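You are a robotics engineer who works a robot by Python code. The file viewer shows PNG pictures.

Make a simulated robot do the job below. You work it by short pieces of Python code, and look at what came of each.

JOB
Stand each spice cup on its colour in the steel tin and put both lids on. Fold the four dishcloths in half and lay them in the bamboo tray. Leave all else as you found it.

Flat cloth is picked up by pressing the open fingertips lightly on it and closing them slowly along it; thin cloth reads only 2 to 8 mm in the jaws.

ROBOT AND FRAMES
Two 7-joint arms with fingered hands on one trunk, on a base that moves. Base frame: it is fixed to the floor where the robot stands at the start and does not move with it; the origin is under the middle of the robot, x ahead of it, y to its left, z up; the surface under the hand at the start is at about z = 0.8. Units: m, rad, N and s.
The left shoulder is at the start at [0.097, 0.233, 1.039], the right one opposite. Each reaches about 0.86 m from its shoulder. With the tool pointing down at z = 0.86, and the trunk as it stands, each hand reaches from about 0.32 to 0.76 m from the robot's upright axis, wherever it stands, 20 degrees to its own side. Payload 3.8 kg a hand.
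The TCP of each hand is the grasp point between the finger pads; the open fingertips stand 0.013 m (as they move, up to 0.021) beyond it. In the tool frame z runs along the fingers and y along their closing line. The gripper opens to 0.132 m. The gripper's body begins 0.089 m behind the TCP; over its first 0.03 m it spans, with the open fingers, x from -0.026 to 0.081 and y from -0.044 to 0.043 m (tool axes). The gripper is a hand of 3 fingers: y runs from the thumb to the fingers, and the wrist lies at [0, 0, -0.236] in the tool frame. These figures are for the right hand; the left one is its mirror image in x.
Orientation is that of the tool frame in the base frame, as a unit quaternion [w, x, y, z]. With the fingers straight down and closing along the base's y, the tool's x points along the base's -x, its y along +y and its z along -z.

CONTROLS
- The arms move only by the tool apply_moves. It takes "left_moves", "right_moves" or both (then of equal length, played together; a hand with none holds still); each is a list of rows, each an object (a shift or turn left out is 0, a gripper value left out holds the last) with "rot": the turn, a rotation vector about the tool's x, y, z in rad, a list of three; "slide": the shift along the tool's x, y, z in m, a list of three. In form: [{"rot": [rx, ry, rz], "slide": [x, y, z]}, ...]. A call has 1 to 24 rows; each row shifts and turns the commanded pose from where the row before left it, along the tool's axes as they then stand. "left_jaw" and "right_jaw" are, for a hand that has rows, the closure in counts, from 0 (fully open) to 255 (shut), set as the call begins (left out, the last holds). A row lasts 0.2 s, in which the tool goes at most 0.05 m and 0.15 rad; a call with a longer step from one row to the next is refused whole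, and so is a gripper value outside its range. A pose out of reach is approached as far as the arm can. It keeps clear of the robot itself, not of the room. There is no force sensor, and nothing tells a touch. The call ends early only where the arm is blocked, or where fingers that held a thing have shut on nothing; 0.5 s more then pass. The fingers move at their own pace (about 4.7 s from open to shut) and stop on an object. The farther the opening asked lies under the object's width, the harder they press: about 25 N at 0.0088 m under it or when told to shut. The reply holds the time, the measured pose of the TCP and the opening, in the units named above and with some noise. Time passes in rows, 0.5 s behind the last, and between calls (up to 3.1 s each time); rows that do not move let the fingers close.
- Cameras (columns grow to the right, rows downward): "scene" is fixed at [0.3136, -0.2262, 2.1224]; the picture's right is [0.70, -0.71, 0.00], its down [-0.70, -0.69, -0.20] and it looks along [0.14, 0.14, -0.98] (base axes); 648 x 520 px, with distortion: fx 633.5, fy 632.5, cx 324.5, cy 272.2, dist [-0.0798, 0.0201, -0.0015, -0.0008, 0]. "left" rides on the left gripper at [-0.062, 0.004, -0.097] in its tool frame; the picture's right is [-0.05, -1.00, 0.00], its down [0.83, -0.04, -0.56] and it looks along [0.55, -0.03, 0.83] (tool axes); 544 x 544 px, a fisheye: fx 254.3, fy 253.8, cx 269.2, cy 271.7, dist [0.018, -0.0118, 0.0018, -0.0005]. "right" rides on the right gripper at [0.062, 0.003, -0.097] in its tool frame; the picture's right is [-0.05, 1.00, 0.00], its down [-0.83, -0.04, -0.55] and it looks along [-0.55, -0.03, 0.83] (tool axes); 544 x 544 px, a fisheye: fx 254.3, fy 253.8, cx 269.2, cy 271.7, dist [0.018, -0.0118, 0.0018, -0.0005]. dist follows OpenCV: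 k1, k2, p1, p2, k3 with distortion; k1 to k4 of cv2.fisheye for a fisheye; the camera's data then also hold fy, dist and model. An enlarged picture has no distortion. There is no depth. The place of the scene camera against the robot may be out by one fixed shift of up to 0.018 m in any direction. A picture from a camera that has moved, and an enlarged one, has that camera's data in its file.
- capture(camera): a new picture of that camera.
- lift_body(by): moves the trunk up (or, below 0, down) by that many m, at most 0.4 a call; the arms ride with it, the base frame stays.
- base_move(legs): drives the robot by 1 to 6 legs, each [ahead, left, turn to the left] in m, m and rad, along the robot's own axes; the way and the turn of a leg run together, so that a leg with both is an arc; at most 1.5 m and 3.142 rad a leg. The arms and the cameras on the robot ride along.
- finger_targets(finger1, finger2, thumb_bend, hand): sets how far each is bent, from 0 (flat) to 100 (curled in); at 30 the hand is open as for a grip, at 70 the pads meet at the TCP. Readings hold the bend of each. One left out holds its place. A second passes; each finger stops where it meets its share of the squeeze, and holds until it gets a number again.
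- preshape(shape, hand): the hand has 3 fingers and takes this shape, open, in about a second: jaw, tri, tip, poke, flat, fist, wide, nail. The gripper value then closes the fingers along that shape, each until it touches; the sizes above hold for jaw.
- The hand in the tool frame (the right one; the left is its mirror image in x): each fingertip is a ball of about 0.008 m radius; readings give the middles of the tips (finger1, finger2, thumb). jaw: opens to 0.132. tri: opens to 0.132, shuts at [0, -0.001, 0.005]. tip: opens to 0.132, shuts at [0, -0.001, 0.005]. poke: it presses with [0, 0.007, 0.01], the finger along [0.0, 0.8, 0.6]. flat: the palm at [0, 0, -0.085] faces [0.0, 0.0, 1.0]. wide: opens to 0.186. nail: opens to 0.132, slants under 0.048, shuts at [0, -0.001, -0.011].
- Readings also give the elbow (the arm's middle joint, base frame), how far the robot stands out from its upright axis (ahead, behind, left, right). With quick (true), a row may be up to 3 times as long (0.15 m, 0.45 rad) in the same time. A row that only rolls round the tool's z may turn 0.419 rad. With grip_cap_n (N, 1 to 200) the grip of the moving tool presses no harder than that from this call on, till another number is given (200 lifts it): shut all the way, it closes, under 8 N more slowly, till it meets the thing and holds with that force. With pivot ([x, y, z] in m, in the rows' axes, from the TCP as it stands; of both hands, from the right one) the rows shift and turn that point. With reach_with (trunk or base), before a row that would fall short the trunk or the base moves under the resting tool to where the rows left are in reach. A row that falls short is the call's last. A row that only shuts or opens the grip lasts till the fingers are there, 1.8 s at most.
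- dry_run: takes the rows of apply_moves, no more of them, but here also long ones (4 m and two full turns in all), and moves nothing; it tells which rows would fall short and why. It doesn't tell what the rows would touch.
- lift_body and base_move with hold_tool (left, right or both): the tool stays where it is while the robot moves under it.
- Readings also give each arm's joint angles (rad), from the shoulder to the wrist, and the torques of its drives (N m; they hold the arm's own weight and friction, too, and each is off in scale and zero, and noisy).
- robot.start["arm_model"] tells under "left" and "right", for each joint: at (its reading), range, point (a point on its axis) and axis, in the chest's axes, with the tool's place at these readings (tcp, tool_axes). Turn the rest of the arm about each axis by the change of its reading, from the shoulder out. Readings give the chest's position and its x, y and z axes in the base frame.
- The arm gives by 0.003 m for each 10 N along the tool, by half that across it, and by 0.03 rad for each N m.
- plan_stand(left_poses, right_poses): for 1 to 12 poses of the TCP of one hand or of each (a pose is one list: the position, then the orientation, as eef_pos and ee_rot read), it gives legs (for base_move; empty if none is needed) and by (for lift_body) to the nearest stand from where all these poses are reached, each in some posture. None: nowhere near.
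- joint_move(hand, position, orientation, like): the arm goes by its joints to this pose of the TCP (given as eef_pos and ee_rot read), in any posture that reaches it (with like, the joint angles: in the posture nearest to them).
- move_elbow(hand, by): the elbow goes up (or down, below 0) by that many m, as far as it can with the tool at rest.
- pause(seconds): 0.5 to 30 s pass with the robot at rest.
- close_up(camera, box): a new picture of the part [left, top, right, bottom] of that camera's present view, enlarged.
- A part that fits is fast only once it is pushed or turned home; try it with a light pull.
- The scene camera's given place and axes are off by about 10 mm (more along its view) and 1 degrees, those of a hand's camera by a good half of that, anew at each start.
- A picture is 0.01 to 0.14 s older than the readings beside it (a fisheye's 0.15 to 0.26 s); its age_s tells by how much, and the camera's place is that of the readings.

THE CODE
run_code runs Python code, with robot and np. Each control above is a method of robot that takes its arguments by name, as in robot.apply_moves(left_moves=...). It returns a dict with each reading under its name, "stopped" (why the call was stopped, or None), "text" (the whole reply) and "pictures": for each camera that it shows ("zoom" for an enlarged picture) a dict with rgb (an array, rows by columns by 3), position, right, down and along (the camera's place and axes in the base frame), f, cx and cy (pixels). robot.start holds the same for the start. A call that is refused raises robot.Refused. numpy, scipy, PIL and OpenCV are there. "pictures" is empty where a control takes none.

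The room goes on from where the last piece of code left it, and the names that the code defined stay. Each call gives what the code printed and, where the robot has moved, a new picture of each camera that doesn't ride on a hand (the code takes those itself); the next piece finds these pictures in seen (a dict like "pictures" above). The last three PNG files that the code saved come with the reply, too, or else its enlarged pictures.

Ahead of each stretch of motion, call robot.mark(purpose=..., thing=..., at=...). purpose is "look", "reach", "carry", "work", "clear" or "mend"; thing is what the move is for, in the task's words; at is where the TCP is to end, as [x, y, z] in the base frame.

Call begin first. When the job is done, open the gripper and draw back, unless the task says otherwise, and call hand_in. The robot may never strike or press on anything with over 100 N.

Request:
begin()

```text
The code runs in /workdir/runs/start0.
time: 0.0
left_eef_pos: [0.4904, 0.1285, 0.929]
left_ee_rot: [-0.002, 0.003, 1.0, 0.003]
left_gripper_width: 0.1319
left_shape: jaw
left_bend: [30.0, 30.0, 30.0]
left_fingertips: [[-0.0116, 0.0748, 0.0054], [0.0117, 0.0739, 0.0053], [-0.0007, -0.0757, 0.0038]]
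left_joint angles: [2.222, 1.121, -1.279, 1.822, -1.278, 1.686, -0.353]
left_joint torques: [14.48, 2.51, 6.24, -0.49, 0.08, -0.21, 0.04]
left_elbow: [0.3642, 0.395, 1.1241]
right_eef_pos: [0.3967, -0.1812, 1.0255]
right_ee_rot: [-0.003, -0.004, 1.0, 0.002]
right_gripper_width: 0.1319
right_shape: jaw
right_bend: [30.0, 30.0, 30.0]
right_fingertips: [[0.0123, 0.0742, 0.0049], [-0.0123, 0.0738, 0.0039], [-0.0001, -0.0756, 0.0041]]
right_joint angles: [2.625, 1.403, -1.454, 2.04, 2.19, -1.726, -0.339]
right_joint torques: [9.64, -0.68, 4.47, -3.12, 0.0, -0.03, -0.05]
right_elbow: [0.28, -0.449, 1.1981]
trunk travel left (down, up): [-0.33, 0.151]
robot x, y, heading: [-0.0041, -0.0004, 0.002]
stands out: [0.58, 0.28, 0.46, 0.51]
chest position: [0.0505, 0.0, 1.0299]
chest axes: [[0.861, 0.0, -0.5087], [0.0, 1.0, 0.0], [0.5087, 0.0, 0.861]]
at 0 s; pictures: scene
```

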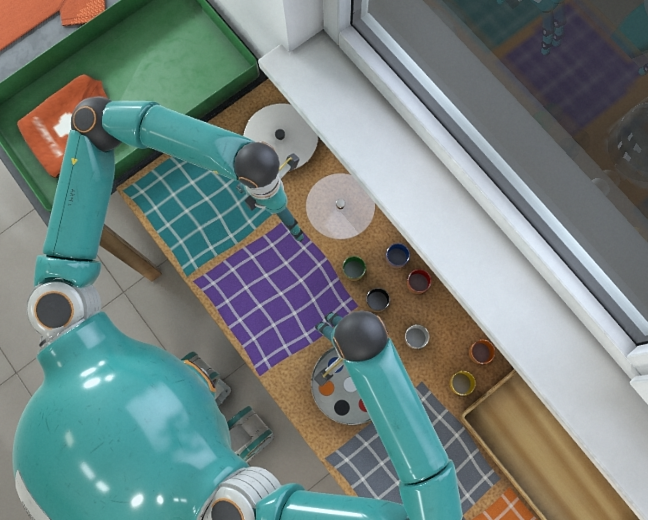

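```python
import json, os
print(robot.start.keys())
for k,v in robot.start.items():
    if k not in ('pictures','text'): print(k, v)
print({k:{kk:vv for kk,vv in v.items() if kk!='rgb'} for k,v in robot.start['pictures'].items()})
from PIL import Image
def save(p,name,scale=1):
    im=Image.fromarray(p['rgb'] if isinstance(p,dict) else p)
    if scale!=1: im=im.resize((int(im.width*scale),int(im.height*scale)),Image.LANCZOS)
    im.save(name)
r=robot.capture(camera='left'); L0=r['pictures']['left']; save(L0,'l.png',2)
r=robot.capture(camera='right'); R0=r['pictures']['right']; save(R0,'r.png',2)
r=robot.capture(camera='scene'); S0=r['pictures']['scene']; save(S0,'s.png',2)
print({kk:vv for kk,vv in L0.items() if kk!='rgb'})
print({kk:vv for kk,vv in R0.items() if kk!='rgb'})
print(r['text'])
print(os.getcwd(), os.listdir('.'))
print(dir(robot))
```

```text
dict_keys(['stopped', 'text', 'time', 'left_eef_pos', 'left_ee_rot', 'left_gripper_width', 'left_shape', 'left_bend', 'left_fingertips', 'left_joint angles', 'left_joint torques', 'left_elbow', 'right_eef_pos', 'right_ee_rot', 'right_gripper_width', 'right_shape', 'right_bend', 'right_fingertips', 'right_joint angles', 'right_joint torques', 'right_elbow', 'trunk travel left (down, up)', 'robot x, y, heading', 'stands out', 'chest position', 'chest axes', 'pictures', 'arm_model'])
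stopped None
time 0.0
left_eef_pos [0.4904, 0.1285, 0.929]
left_ee_rot [-0.002, 0.003, 1.0, 0.003]
left_gripper_width 0.1319
left_shape jaw
left_bend [30.0, 30.0, 30.0]
left_fingertips [[-0.0116, 0.0748, 0.0054], [0.0117, 0.0739, 0.0053], [-0.0007, -0.0757, 0.0038]]
left_joint angles [2.222, 1.121, -1.279, 1.822, -1.278, 1.686, -0.353]
left_joint torques [14.48, 2.51, 6.24, -0.49, 0.08, -0.21, 0.04]
left_elbow [0.3642, 0.395, 1.1241]
right_eef_pos [0.3967, -0.1812, 1.0255]
right_ee_rot [-0.003, -0.004, 1.0, 0.002]
right_gripper_width 0.1319
right_shape jaw
right_bend [30.0, 30.0, 30.0]
right_fingertips [[0.0123, 0.0742, 0.0049], [-0.0123, 0.0738, 0.0039], [-0.0001, -0.0756, 0.0041]]
right_joint angles [2.625, 1.403, -1.454, 2.04, 2.19, -1.726, -0.339]
right_joint torques [9.64, -0.68, 4.47, -3.12, 0.0, -0.03, -0.05]
right_elbow [0.28, -0.449, 1.1981]
trunk travel left (down, up) [-0.33, 0.151]
robot x, y, heading [-0.0041, -0.0004, 0.002]
stands out [0.58, 0.28, 0.46, 0.51]
chest position [0.0505, 0.0, 1.0299]
chest axes [[0.861, 0.0, -0.5087], [0.0, 1.0, 0.0], [0.5087, 0.0, 0.861]]
arm_model {'left': {'at': [2.22163, 1.11998, -1.27863, 1.82195, -1.27776, 1.68634, -0.35186], 'range': [[-1.15192, 2.96706], [-0.40143, 2.56563], [-2.56563, 2.56563], [0.03491, 2.51327], [-2.86234, 2.86234], [-2.00713, 2.00713], [-3.00197, 3.00197]], 'point': [[0.02, 0.1739, 0.0], [0.0362, 0.2332, 0.0313], [0.0887, 0.289, 0.0904], [0.2225, 0.3948, 0.241], [0.2633, 0.3163, 0.287], [0.311, 0.1271, 0.3408], [0.3388, 0.1274, 0.2933]], 'axis': [[0.0, -0.9553, -0.2955], [-0.6059, -0.2351, 0.76], [-0.5428, -0.5763, -0.611], [0.7477, -0.0004, -0.664], [-0.2355, 0.9349, -0.2657], [0.8104, 0.3398, 0.4773], [-0.5058, -0.0055, 0.8627]], 'slides': [False, False, False, False, False, False, False], 'tcp':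 [0.4305, 0.1284, 0.1369], 'tool_axes': [[-0.8627, 0.0052, -0.5057], [0.0017, 1.0, 0.0074], [0.5058, 0.0055, -0.8627]]}, 'right': {'at': [2.6248, 1.40324, -1.45351, 2.04081, 2.19074, -1.72543, -0.33929], 'range': [[-1.15192, 2.96706], [-0.40143, 2.56563], [-2.56563, 2.56563], [0.03491, 2.51327], [-2.86234, 2.86234], [-2.00713, 2.00713], [-3.00197, 3.00197]], 'point': [[0.02, -0.1739, 0.0], [0.0301, -0.2316, 0.0364], [0.0516, -0.3029, 0.0981], [0.1118, -0.4494, 0.2617], [0.1411, -0.3709, 0.3158], [0.1814, -0.1821, 0.3763], [0.2091, -0.1818, 0.3288]], 'axis': [[0.0, -0.9553, 0.2955], [0.8694, -0.146, -0.472], [0.2226, -0.7371, 0.6381], [-0.915, 0.0678, 0.3976], [0.1991, 0.9333, 0.2989], [0.8172, -0.3264, 0.475], [0.5038, 0.0041, -0.8638]], 'slides': [False, False, False, False, False, False, False], 'tcp': [0.3005, -0.1811, 0.1721], 'tool_axes': [[-0.8638, -0.0067, -0.5038], [-0.0079, 1.0, 0.0002], [0.5038, 0.0041, -0.8638]]}}
{'scene': {'position': array([ 0.3136, -0.2262,  2.1224]), 'right': array([ 0.7022, -0.712 ,  0.    ]), 'down': array([-0.6976, -0.688 , -0.2001]), 'along': array([ 0.1425,  0.1405, -0.9798]), 'f': 633.5, 'cx': 324.5, 'cy': 272.2, 'fy': 632.5, 'dist': array([-0.0798,  0.0201, -0.0015, -0.0008,  0.    ]), 'model': 'radial', 'age_s': 0.061}, 'right': {'position': array([ 0.3353, -0.1791,  1.1232]), 'right': array([0.0459, 0.999 , 0.0051]), 'down': array([ 0.8352, -0.0412,  0.5484]), 'along': array([ 0.548 , -0.021 , -0.8363]), 'f': 254.3, 'cx': 269.2, 'cy': 271.7, 'fy': 253.8, 'dist': array([ 0.018 , -0.0118,  0.0018, -0.0005]), 'model': 'fisheye', 'age_s': 0.196}, 'left': {'position': array([0.5531, 0.1314, 1.0264]), 'right': array([ 0.0461, -0.9989, -0.0071]), 'down': array([-0.8277, -0.0421,  0.5597]), 'along': array([-0.5593, -0.0199, -0.8287]), 'f':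 254.3, 'cx': 269.2, 'cy': 271.7, 'fy': 253.8, 'dist': array([ 0.018 , -0.0118,  0.0018, -0.0005]), 'model': 'fisheye', 'age_s': 0.222}}
{'position': array([0.5531, 0.1314, 1.0264]), 'right': array([ 0.0461, -0.9989, -0.0071]), 'down': array([-0.8277, -0.0421,  0.5597]), 'along': array([-0.5593, -0.0199, -0.8287]), 'f': 254.3, 'cx': 269.2, 'cy': 271.7, 'fy': 253.8, 'dist': array([ 0.018 , -0.0118,  0.0018, -0.0005]), 'model': 'fisheye', 'age_s': 0.222}
{'position': array([ 0.3353, -0.1791,  1.1232]), 'right': array([0.0459, 0.999 , 0.0051]), 'down': array([ 0.8352, -0.0412,  0.5484]), 'along': array([ 0.548 , -0.021 , -0.8363]), 'f': 254.3, 'cx': 269.2, 'cy': 271.7, 'fy': 253.8, 'dist': array([ 0.018 , -0.0118,  0.0018, -0.0005]), 'model': 'fisheye', 'age_s': 0.196}
taken
/workdir/runs/start0 ['now.json', '.link', 'r.png', '.new', '.mark', 's.png', '.shown', 'l.png', 'printed.txt', 'pics']
['Refused', '__class__', '__delattr__', '__dict__', '__dir__', '__doc__', '__eq__', '__firstlineno__', '__format__', '__ge__', '__getattr__', '__getattribute__', '__getstate__', '__gt__', '__hash__', '__init__', '__init_subclass__', '__le__', '__lt__', '__module__', '__ne__', '__new__', '__reduce__', '__reduce_ex__', '__repr__', '__setattr__', '__sizeof__', '__static_attributes__', '__str__', '__subclasshook__', '__weakref__', '_answer', '_n', 'start']
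at 0 s; pictures: l.png, r.png, s.png
```

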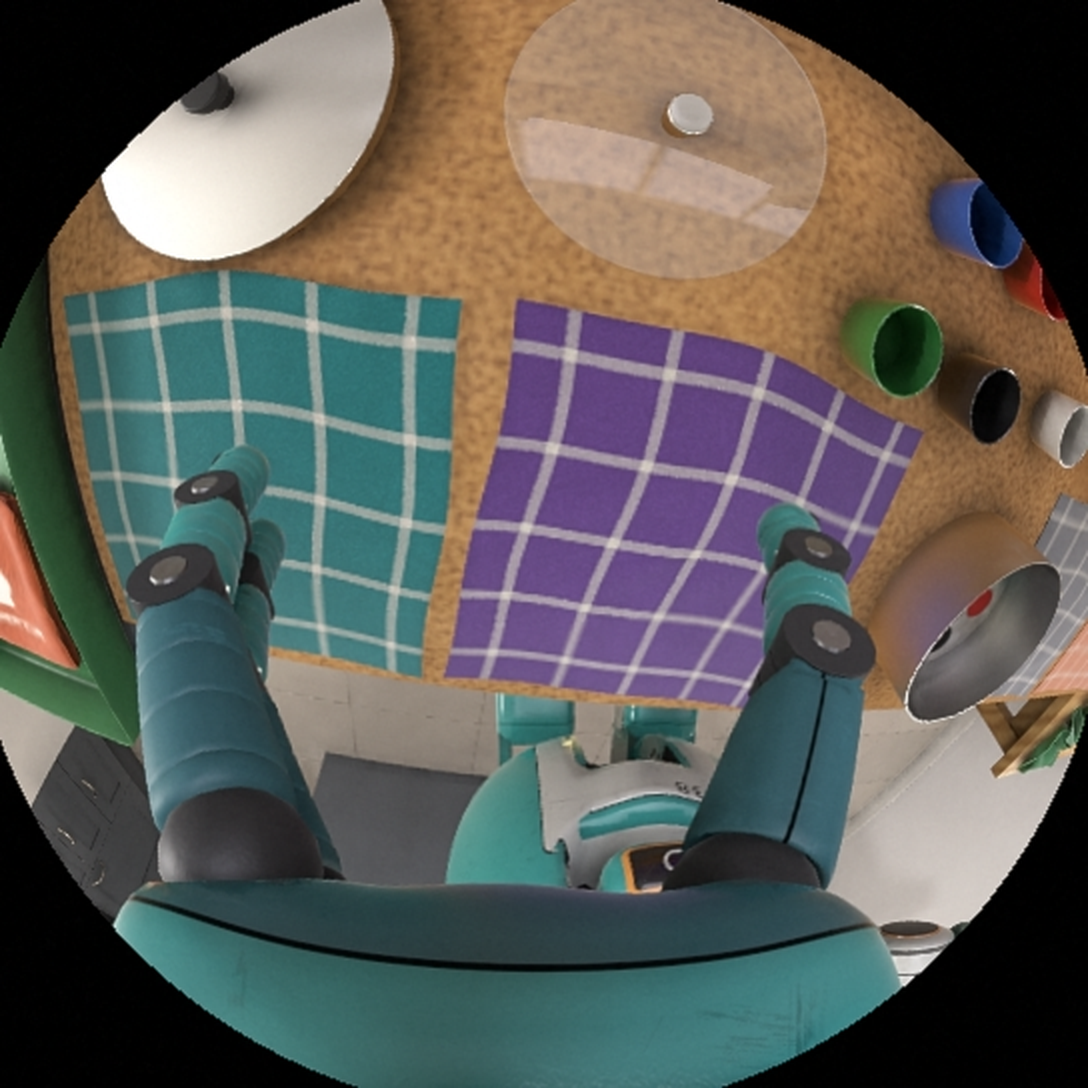

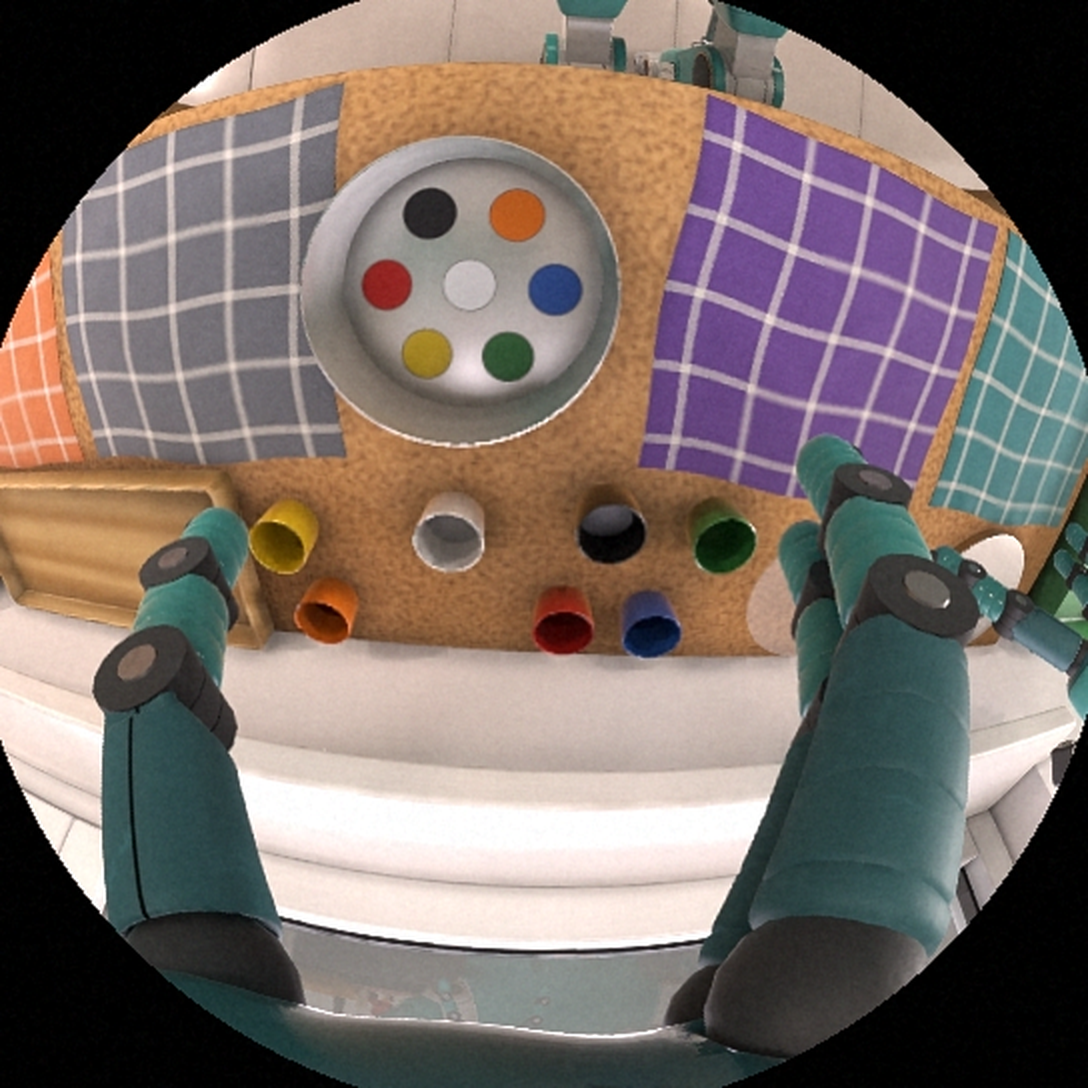

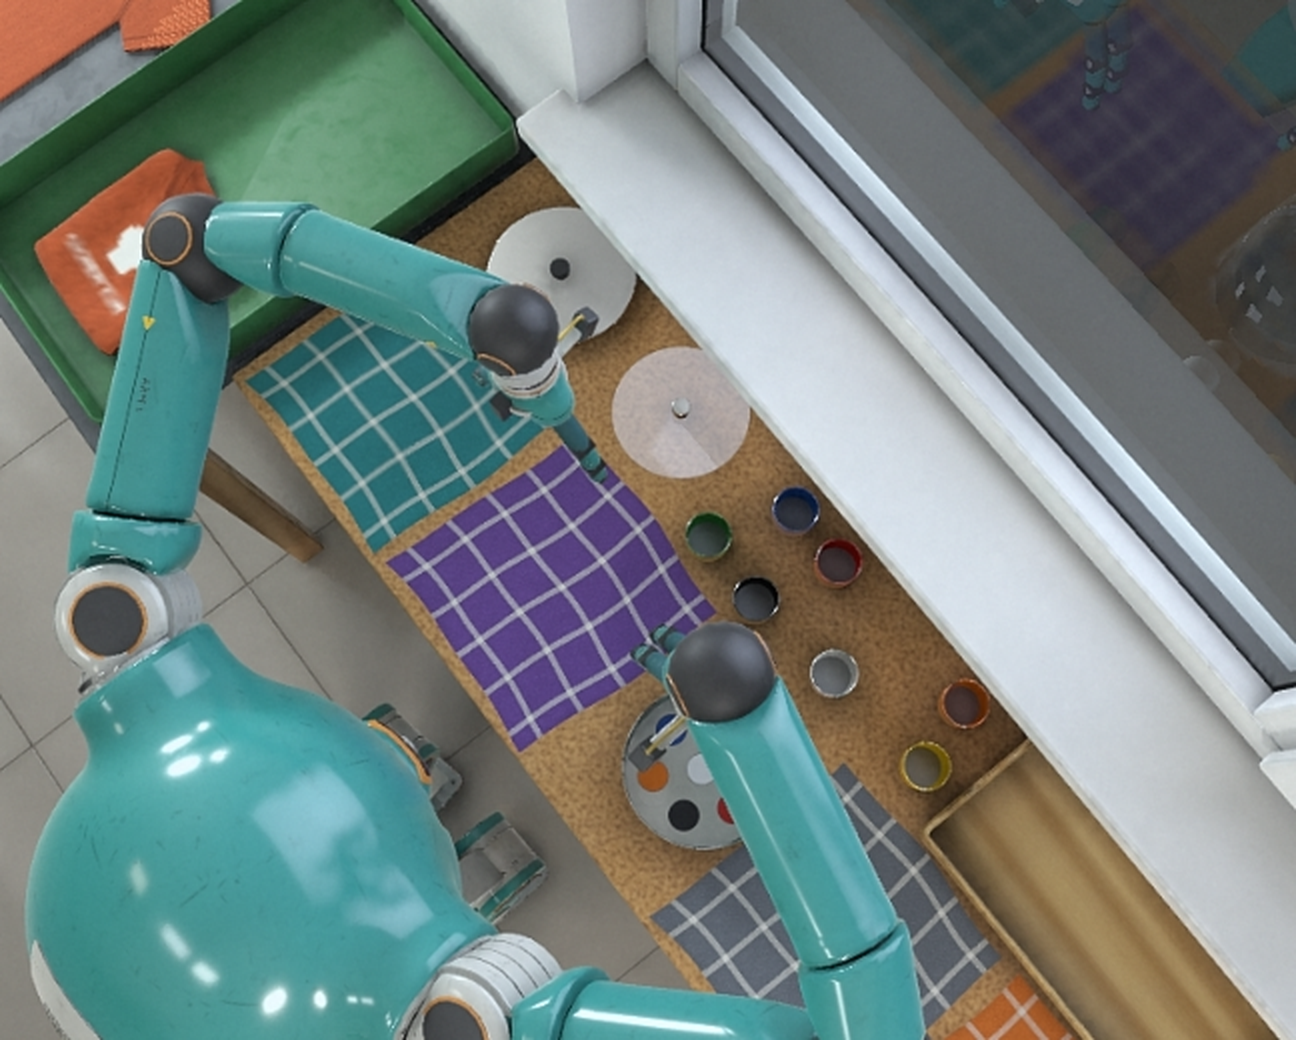

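```python
import cv2
from scipy.spatial.transform import Rotation as Rot
from scipy.optimize import least_squares
def camR(p): return np.array([p['right'],p['down'],p['along']],float)
def proj(p,P):
    P=np.atleast_2d(np.asarray(P,float)); c=(P-p['position'])@camR(p).T
    fy=p.get('fy',p['f']); m=p.get('model',None); d=p.get('dist',None)
    if m=='fisheye':
        r=np.hypot(c[:,0],c[:,1]); th=np.arctan2(r,c[:,2])
        td=th*(1+d[0]*th**2+d[1]*th**4+d[2]*th**6+d[3]*th**8)
        x=c[:,0]/np.maximum(r,1e-12)*td; y=c[:,1]/np.maximum(r,1e-12)*td
    else:
        x=c[:,0]/c[:,2]; y=c[:,1]/c[:,2]
        if m=='radial':
            r2=x*x+y*y; k=1+d[0]*r2+d[1]*r2**2+d[4]*r2**3
            x,y=x*k+2*d[2]*x*y+d[3]*(r2+2*x*x), y*k+d[2]*(r2+2*y*y)+2*d[3]*x*y
    return np.stack([p['f']*x+p['cx'],fy*y+p['cy']],1)
def ray(p,uv):
    uv=np.atleast_2d(np.asarray(uv,float)); fy=p.get('fy',p['f']); m=p.get('model',None); d=p.get('dist',None)
    x=(uv[:,0]-p['cx'])/p['f']; y=(uv[:,1]-p['cy'])/fy
    if m=='fisheye':
        td=np.hypot(x,y); th=td.copy()
        for i in range(20): th=td/(1+d[0]*th**2+d[1]*th**4+d[2]*th**6+d[3]*th**8)
        s=np.sin(th)/np.maximum(td,1e-12); c=np.stack([x*s,y*s,np.cos(th)],1)
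    else:
        if m=='radial':
            x0,y0=x.copy(),y.copy()
            for i in range(30):
                r2=x*x+y*y; k=1+d[0]*r2+d[1]*r2**2+d[4]*r2**3
                x,y=(x0-2*d[2]*x*y-d[3]*(r2+2*x*x))/k,(y0-d[2]*(r2+2*y*y)-2*d[3]*x*y)/k
        c=np.stack([x,y,np.ones_like(x)],1); c/=np.linalg.norm(c,axis=1)[:,None]
    return c@camR(p)
def onz(p,uv,z):
    d=ray(p,uv); t=(z-p['position'][2])/d[:,2]; return p['position']+d*t[:,None]
def tri(obs):
    A=np.zeros((3,3)); b=np.zeros(3)
    for p,uv in obs:
        d=ray(p,uv)[0]; M=np.eye(3)-np.outer(d,d); A+=M; b+=M@p['position']
    X=np.linalg.solve(A,b)
    return X,[float(np.linalg.norm((np.eye(3)-np.outer(ray(p,uv)[0],ray(p,uv)[0]))@(X-p['position']))) for p,uv in obs]
def ortho(p,z,x0,x1,y0,y1,res=0.001,grid=0.05):
    # top view: up = +x, left = +y
    xs=np.arange(x1,x0,-res); ys=np.arange(y1,y0,-res)
    X,Y=np.meshgrid(xs,ys,indexing='ij'); P=np.stack([X.ravel(),Y.ravel(),np.full(X.size,z)],1)
    uv=proj(p,P).astype(np.float32)
    bad=((P-p['position'])@p['along'])<(-0.05 if p.get('model')=='fisheye' else 0.01); uv[bad]=-10
    im=cv2.remap(np.ascontiguousarray(p['rgb']),uv[:,0].reshape(X.shape),uv[:,1].reshape(X.shape),cv2.INTER_CUBIC)
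    if grid:
        ov=im.copy()
        for gx in np.arange(np.ceil(x0/grid)*grid,x1,grid):
            r=int(round((x1-gx)/res)); cv2.line(ov,(0,r),(im.shape[1],r),(0,255,255),1)
        for gy in np.arange(np.ceil(y0/grid)*grid,y1,grid):
            c=int(round((y1-gy)/res)); cv2.line(ov,(c,0),(c,im.shape[0]),(0,255,255),1)
        im=cv2.addWeighted(ov,0.35,im,0.65,0)
        for gx in np.arange(np.ceil(x0/grid)*grid,x1,grid):
            r=int(round((x1-gx)/res)); cv2.putText(im,'%.2f'%gx,(2,r-2),0,0.4,(255,255,0),1)
        for gy in np.arange(np.ceil(y0/grid)*grid,y1,grid):
            c=int(round((y1-gy)/res)); cv2.putText(im,'%.2f'%gy,(c+2,12),0,0.4,(255,255,0),1)
    return im
def zoom(cam,box):
    return robot.close_up(camera=cam,box=list(map(int,box)))['pictures']['zoom']
Z1=zoom('scene',[320,220,450,350]); print({k:v for k,v in Z1.items() if k!='rgb'}, Z1['rgb'].shape)
save(ortho(S0,0.8,0.1,0.85,-0.85,0.65),'o1.png')
save(ortho(R0,0.8,0.1,0.85,-0.95,0.55),'o2.png')
save(ortho(L0,0.8,0.1,0.85,-0.85,0.65),'o3.png')
```

```text
{'position': array([ 0.3136, -0.2262,  2.1224]), 'right': array([ 0.7022, -0.712 ,  0.    ]), 'down': array([-0.6976, -0.688 , -0.2001]), 'along': array([ 0.1425,  0.1405, -0.9798]), 'f': 2516.9, 'cx': 82.2, 'cy': 208.3, 'age_s': 0.061} (520, 648, 3)
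at 0 s; pictures: o1.png, o2.png, o3.png
```

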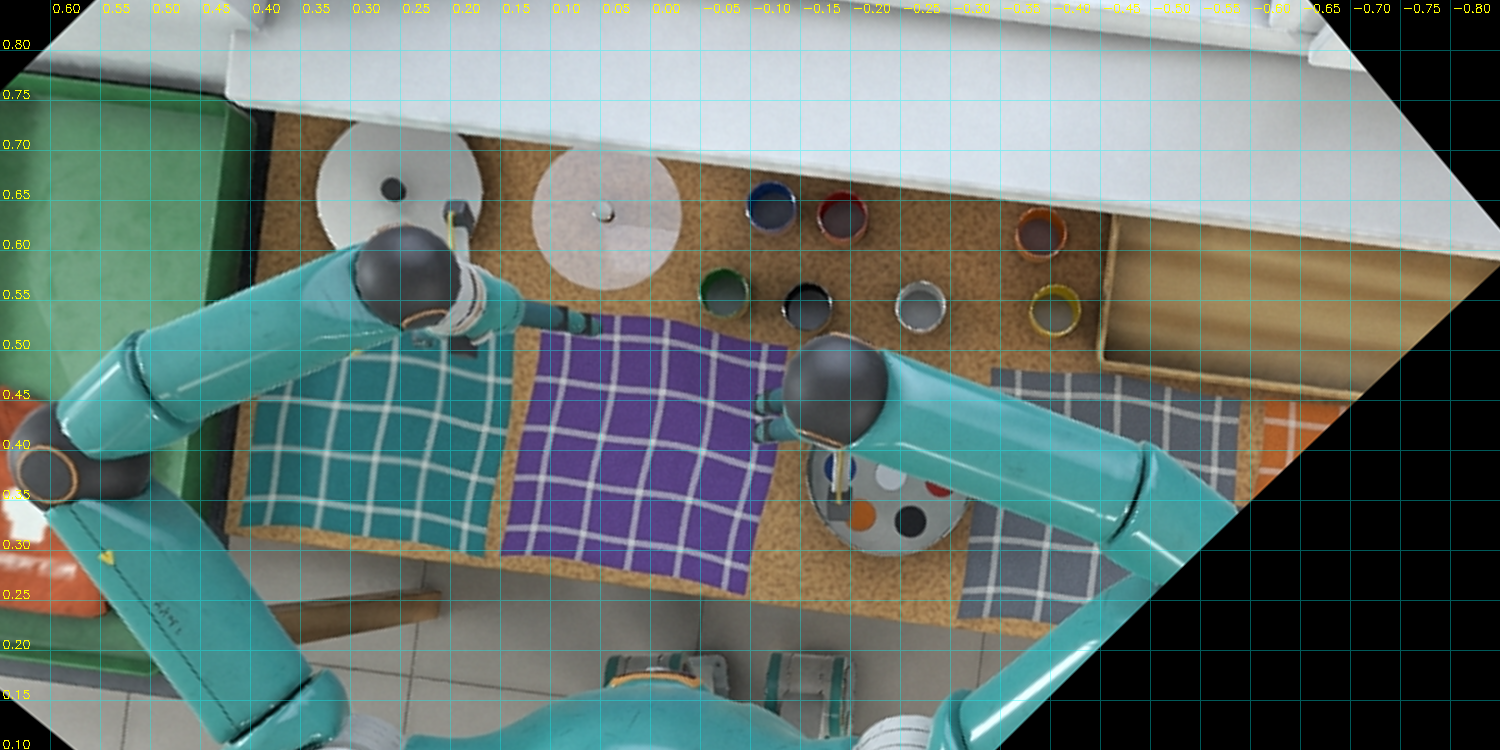

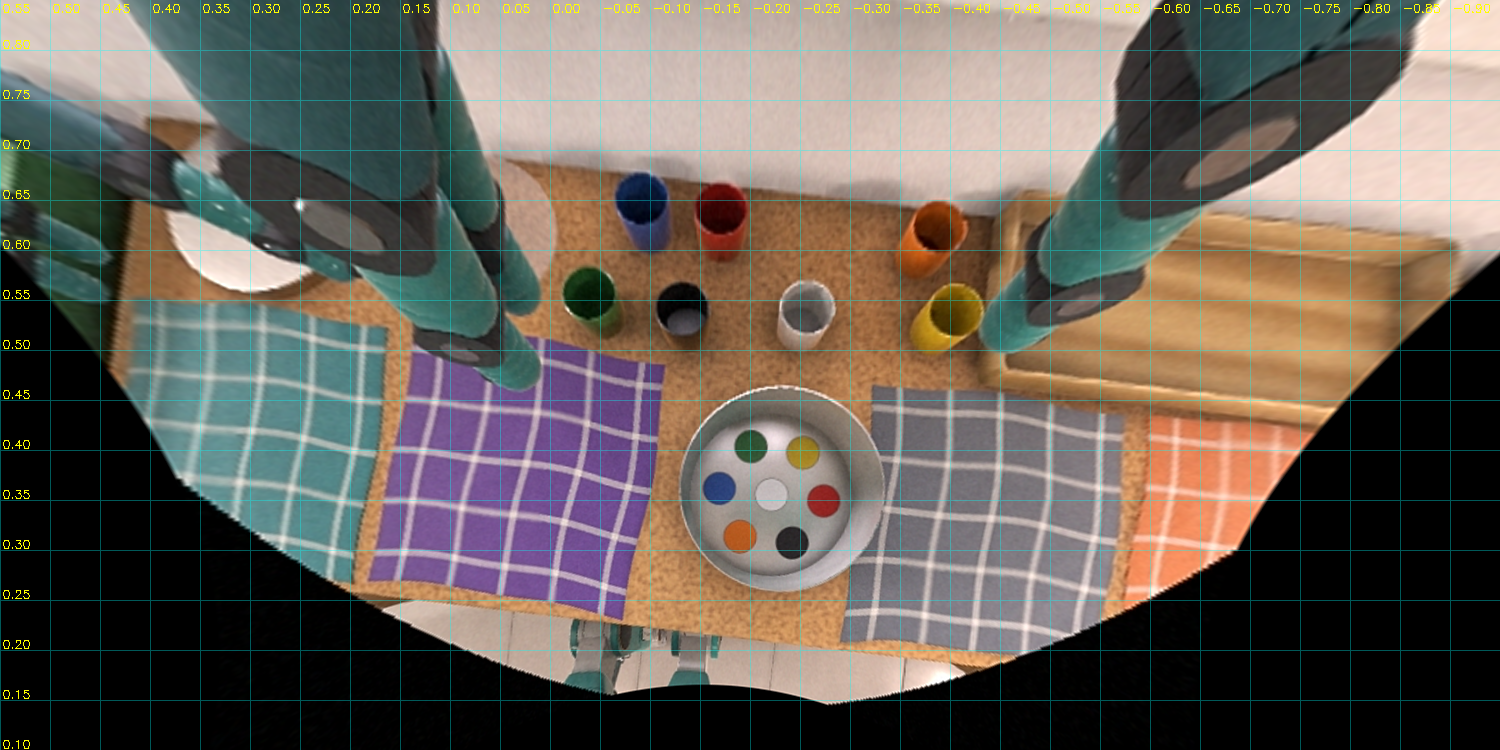

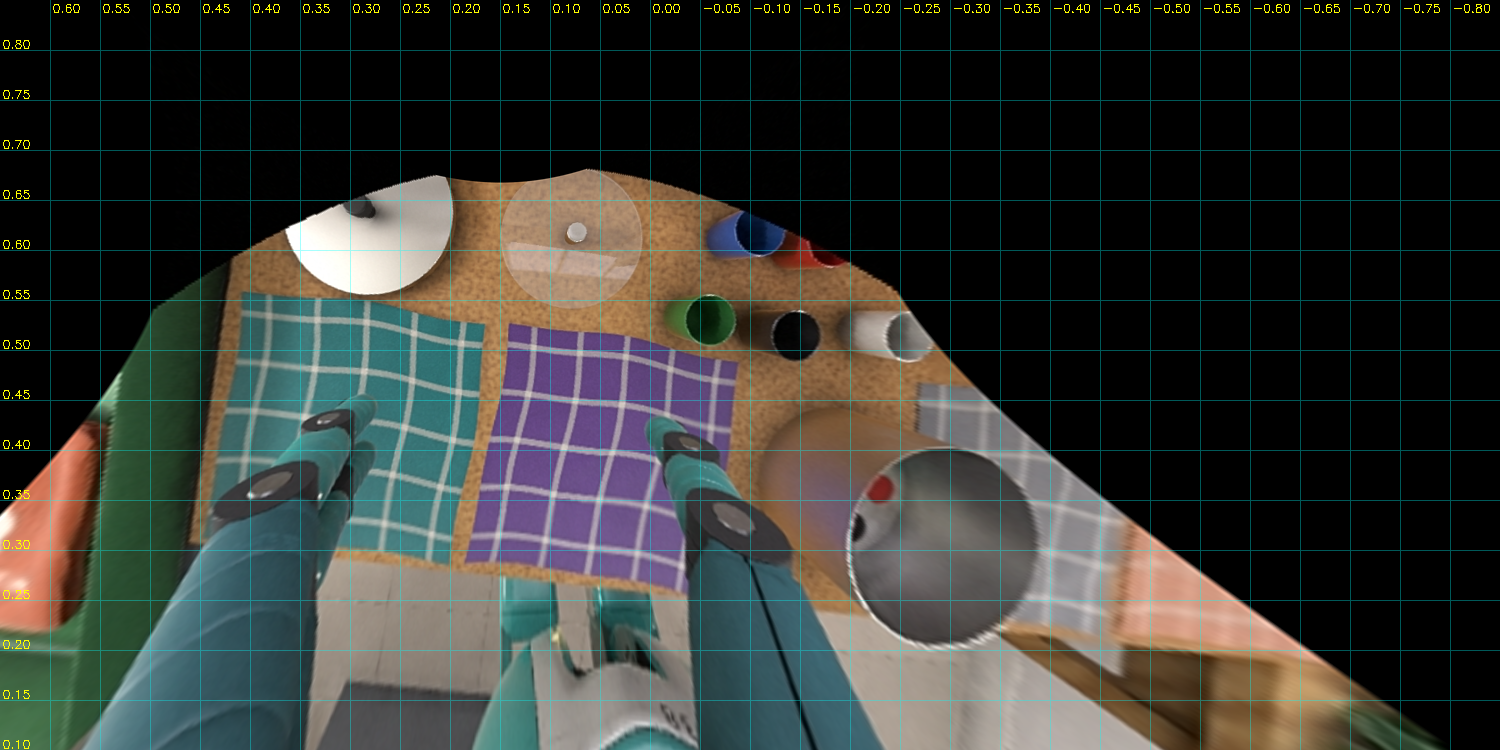

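```python
ZR_tin=zoom('right',[140,55,320,235]); save(ZR_tin,'a.png',2)
ZR_c1=zoom('right',[110,220,250,360]); save(ZR_c1,'b.png',2)
ZR_c2=zoom('right',[250,220,390,360]); save(ZR_c2,'c.png',2)
for z in (ZR_tin,ZR_c1,ZR_c2): print({k:v for k,v in z.items() if k!='rgb'}, z['rgb'].shape)
```

```text
{'position': array([ 0.3353, -0.1791,  1.1232]), 'right': array([0.0459, 0.999 , 0.0051]), 'down': array([ 0.8352, -0.0412,  0.5484]), 'along': array([ 0.548 , -0.021 , -0.8363]), 'f': 472.3, 'cx': 390.4, 'cy': 613.1, 'age_s': 0.196} (544, 544, 3)
{'position': array([ 0.3353, -0.1791,  1.1232]), 'right': array([0.0459, 0.999 , 0.0051]), 'down': array([ 0.8352, -0.0412,  0.5484]), 'along': array([ 0.548 , -0.021 , -0.8363]), 'f': 802.1, 'cx': 604.7, 'cy': 199.2, 'age_s': 0.196} (544, 544, 3)
{'position': array([ 0.3353, -0.1791,  1.1232]), 'right': array([0.0459, 0.999 , 0.0051]), 'down': array([ 0.8352, -0.0412,  0.5484]), 'along': array([ 0.548 , -0.021 , -0.8363]), 'f': 884.5, 'cx': 69.8, 'cy': 197.1, 'age_s': 0.196} (544, 544, 3)
at 0 s; pictures: a.png, b.png, c.png
```

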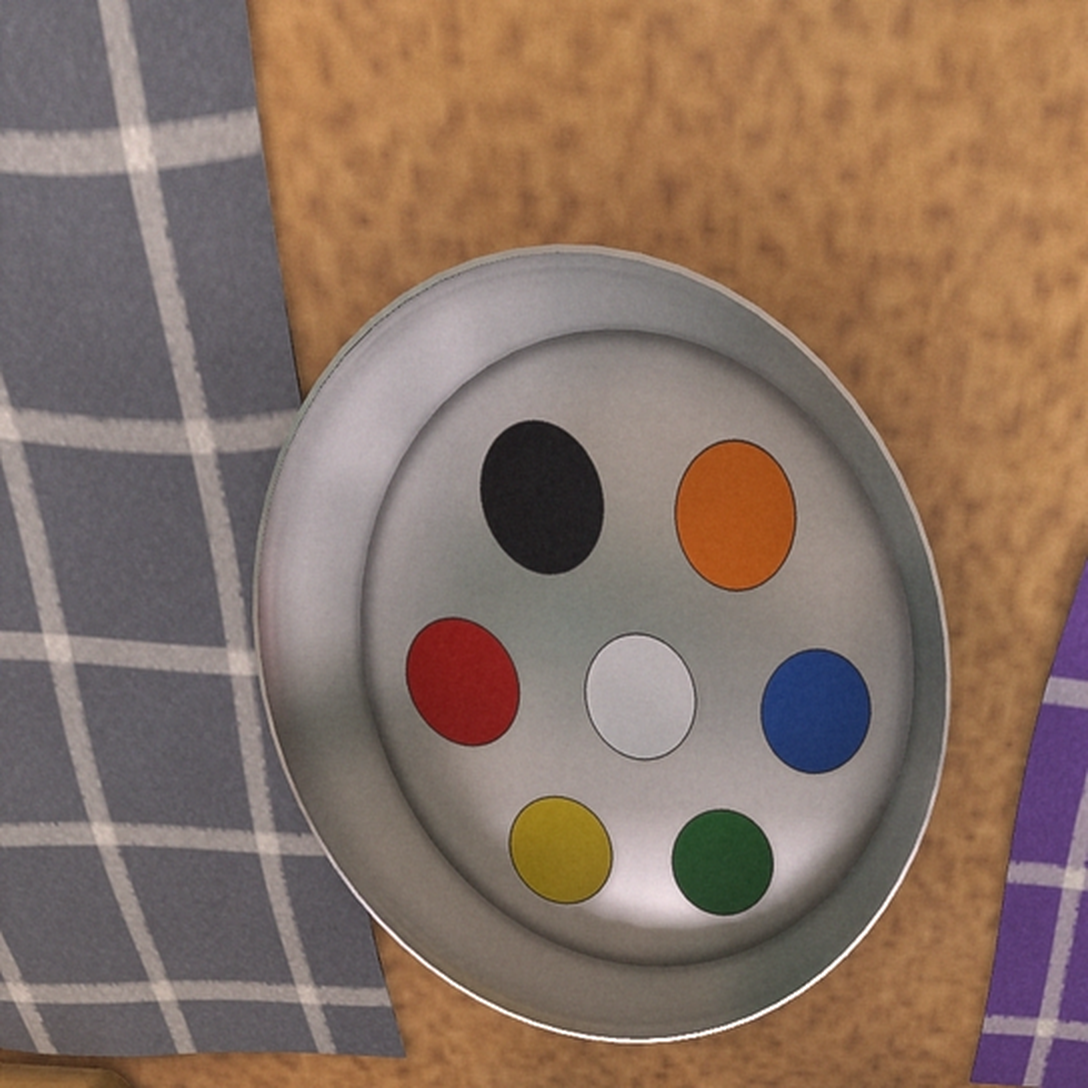

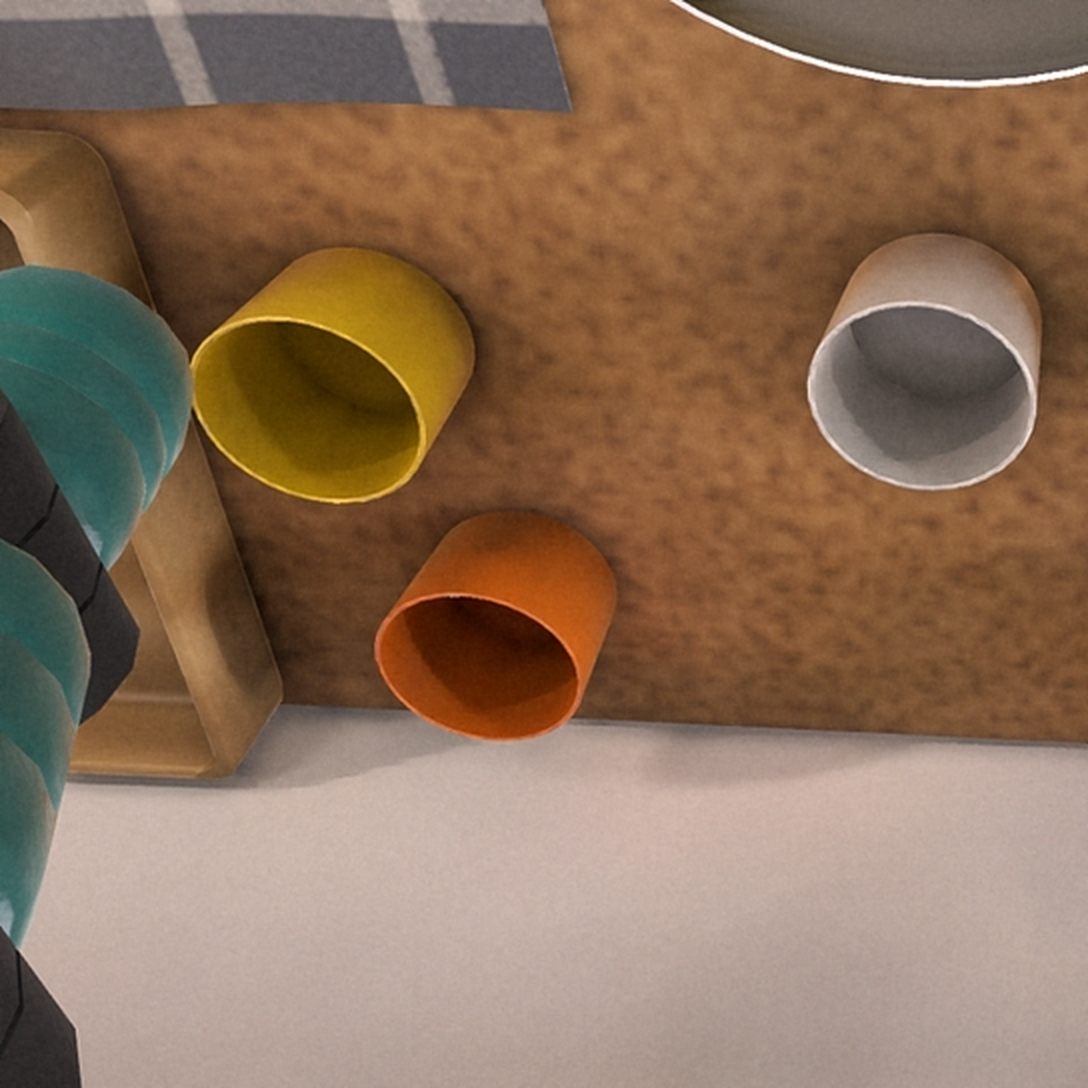

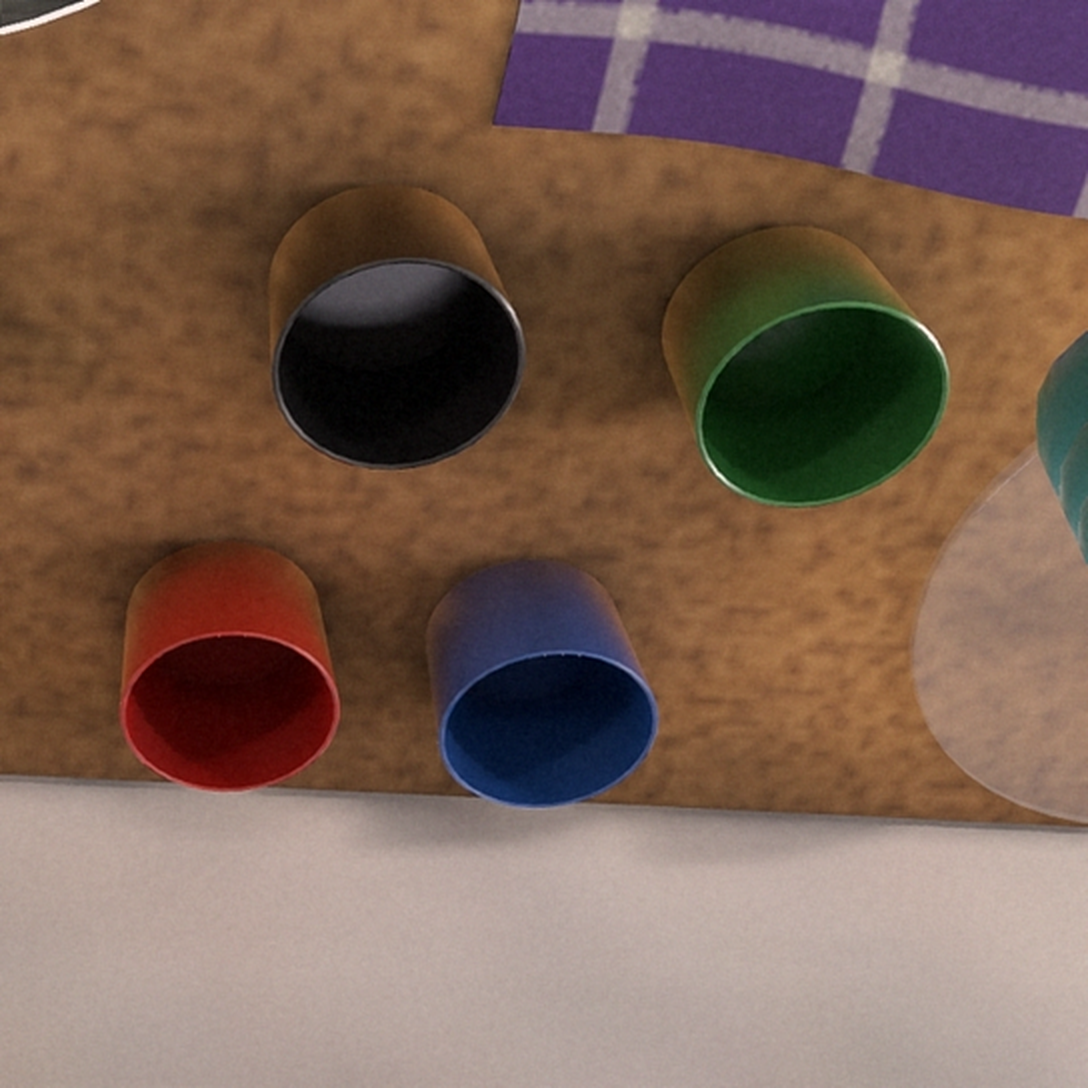

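```python
ZL_lid1=zoom('left',[40,0,210,150]); save(ZL_lid1,'a.png',2)
ZL_lid2=zoom('left',[245,0,420,150]); save(ZL_lid2,'b.png',2)
ZL_tin=zoom('left',[425,245,544,370]); save(ZL_tin,'c.png',2)
for z in (ZL_lid1,ZL_lid2,ZL_tin): print({k:v for k,v in z.items() if k!='rgb'}, z['rgb'].shape)
```

```text
{'position': array([0.5531, 0.1314, 1.0264]), 'right': array([ 0.0461, -0.9989, -0.0071]), 'down': array([-0.8277, -0.0421,  0.5597]), 'along': array([-0.5593, -0.0199, -0.8287]), 'f': 288.1, 'cx': 617.7, 'cy': 617.7, 'age_s': 0.222} (544, 544, 3)
{'position': array([0.5531, 0.1314, 1.0264]), 'right': array([ 0.0461, -0.9989, -0.0071]), 'down': array([-0.8277, -0.0421,  0.5597]), 'along': array([-0.5593, -0.0199, -0.8287]), 'f': 235.9, 'cx': 37.8, 'cy': 505.8, 'age_s': 0.222} (544, 544, 3)
{'position': array([0.5531, 0.1314, 1.0264]), 'right': array([ 0.0461, -0.9989, -0.0071]), 'down': array([-0.8277, -0.0421,  0.5597]), 'along': array([-0.5593, -0.0199, -0.8287]), 'f': 234.0, 'cx': 42.1, 'cy': 42.1, 'age_s': 0.222} (544, 544, 3)
at 0 s; pictures: a.png, b.png, c.png
```

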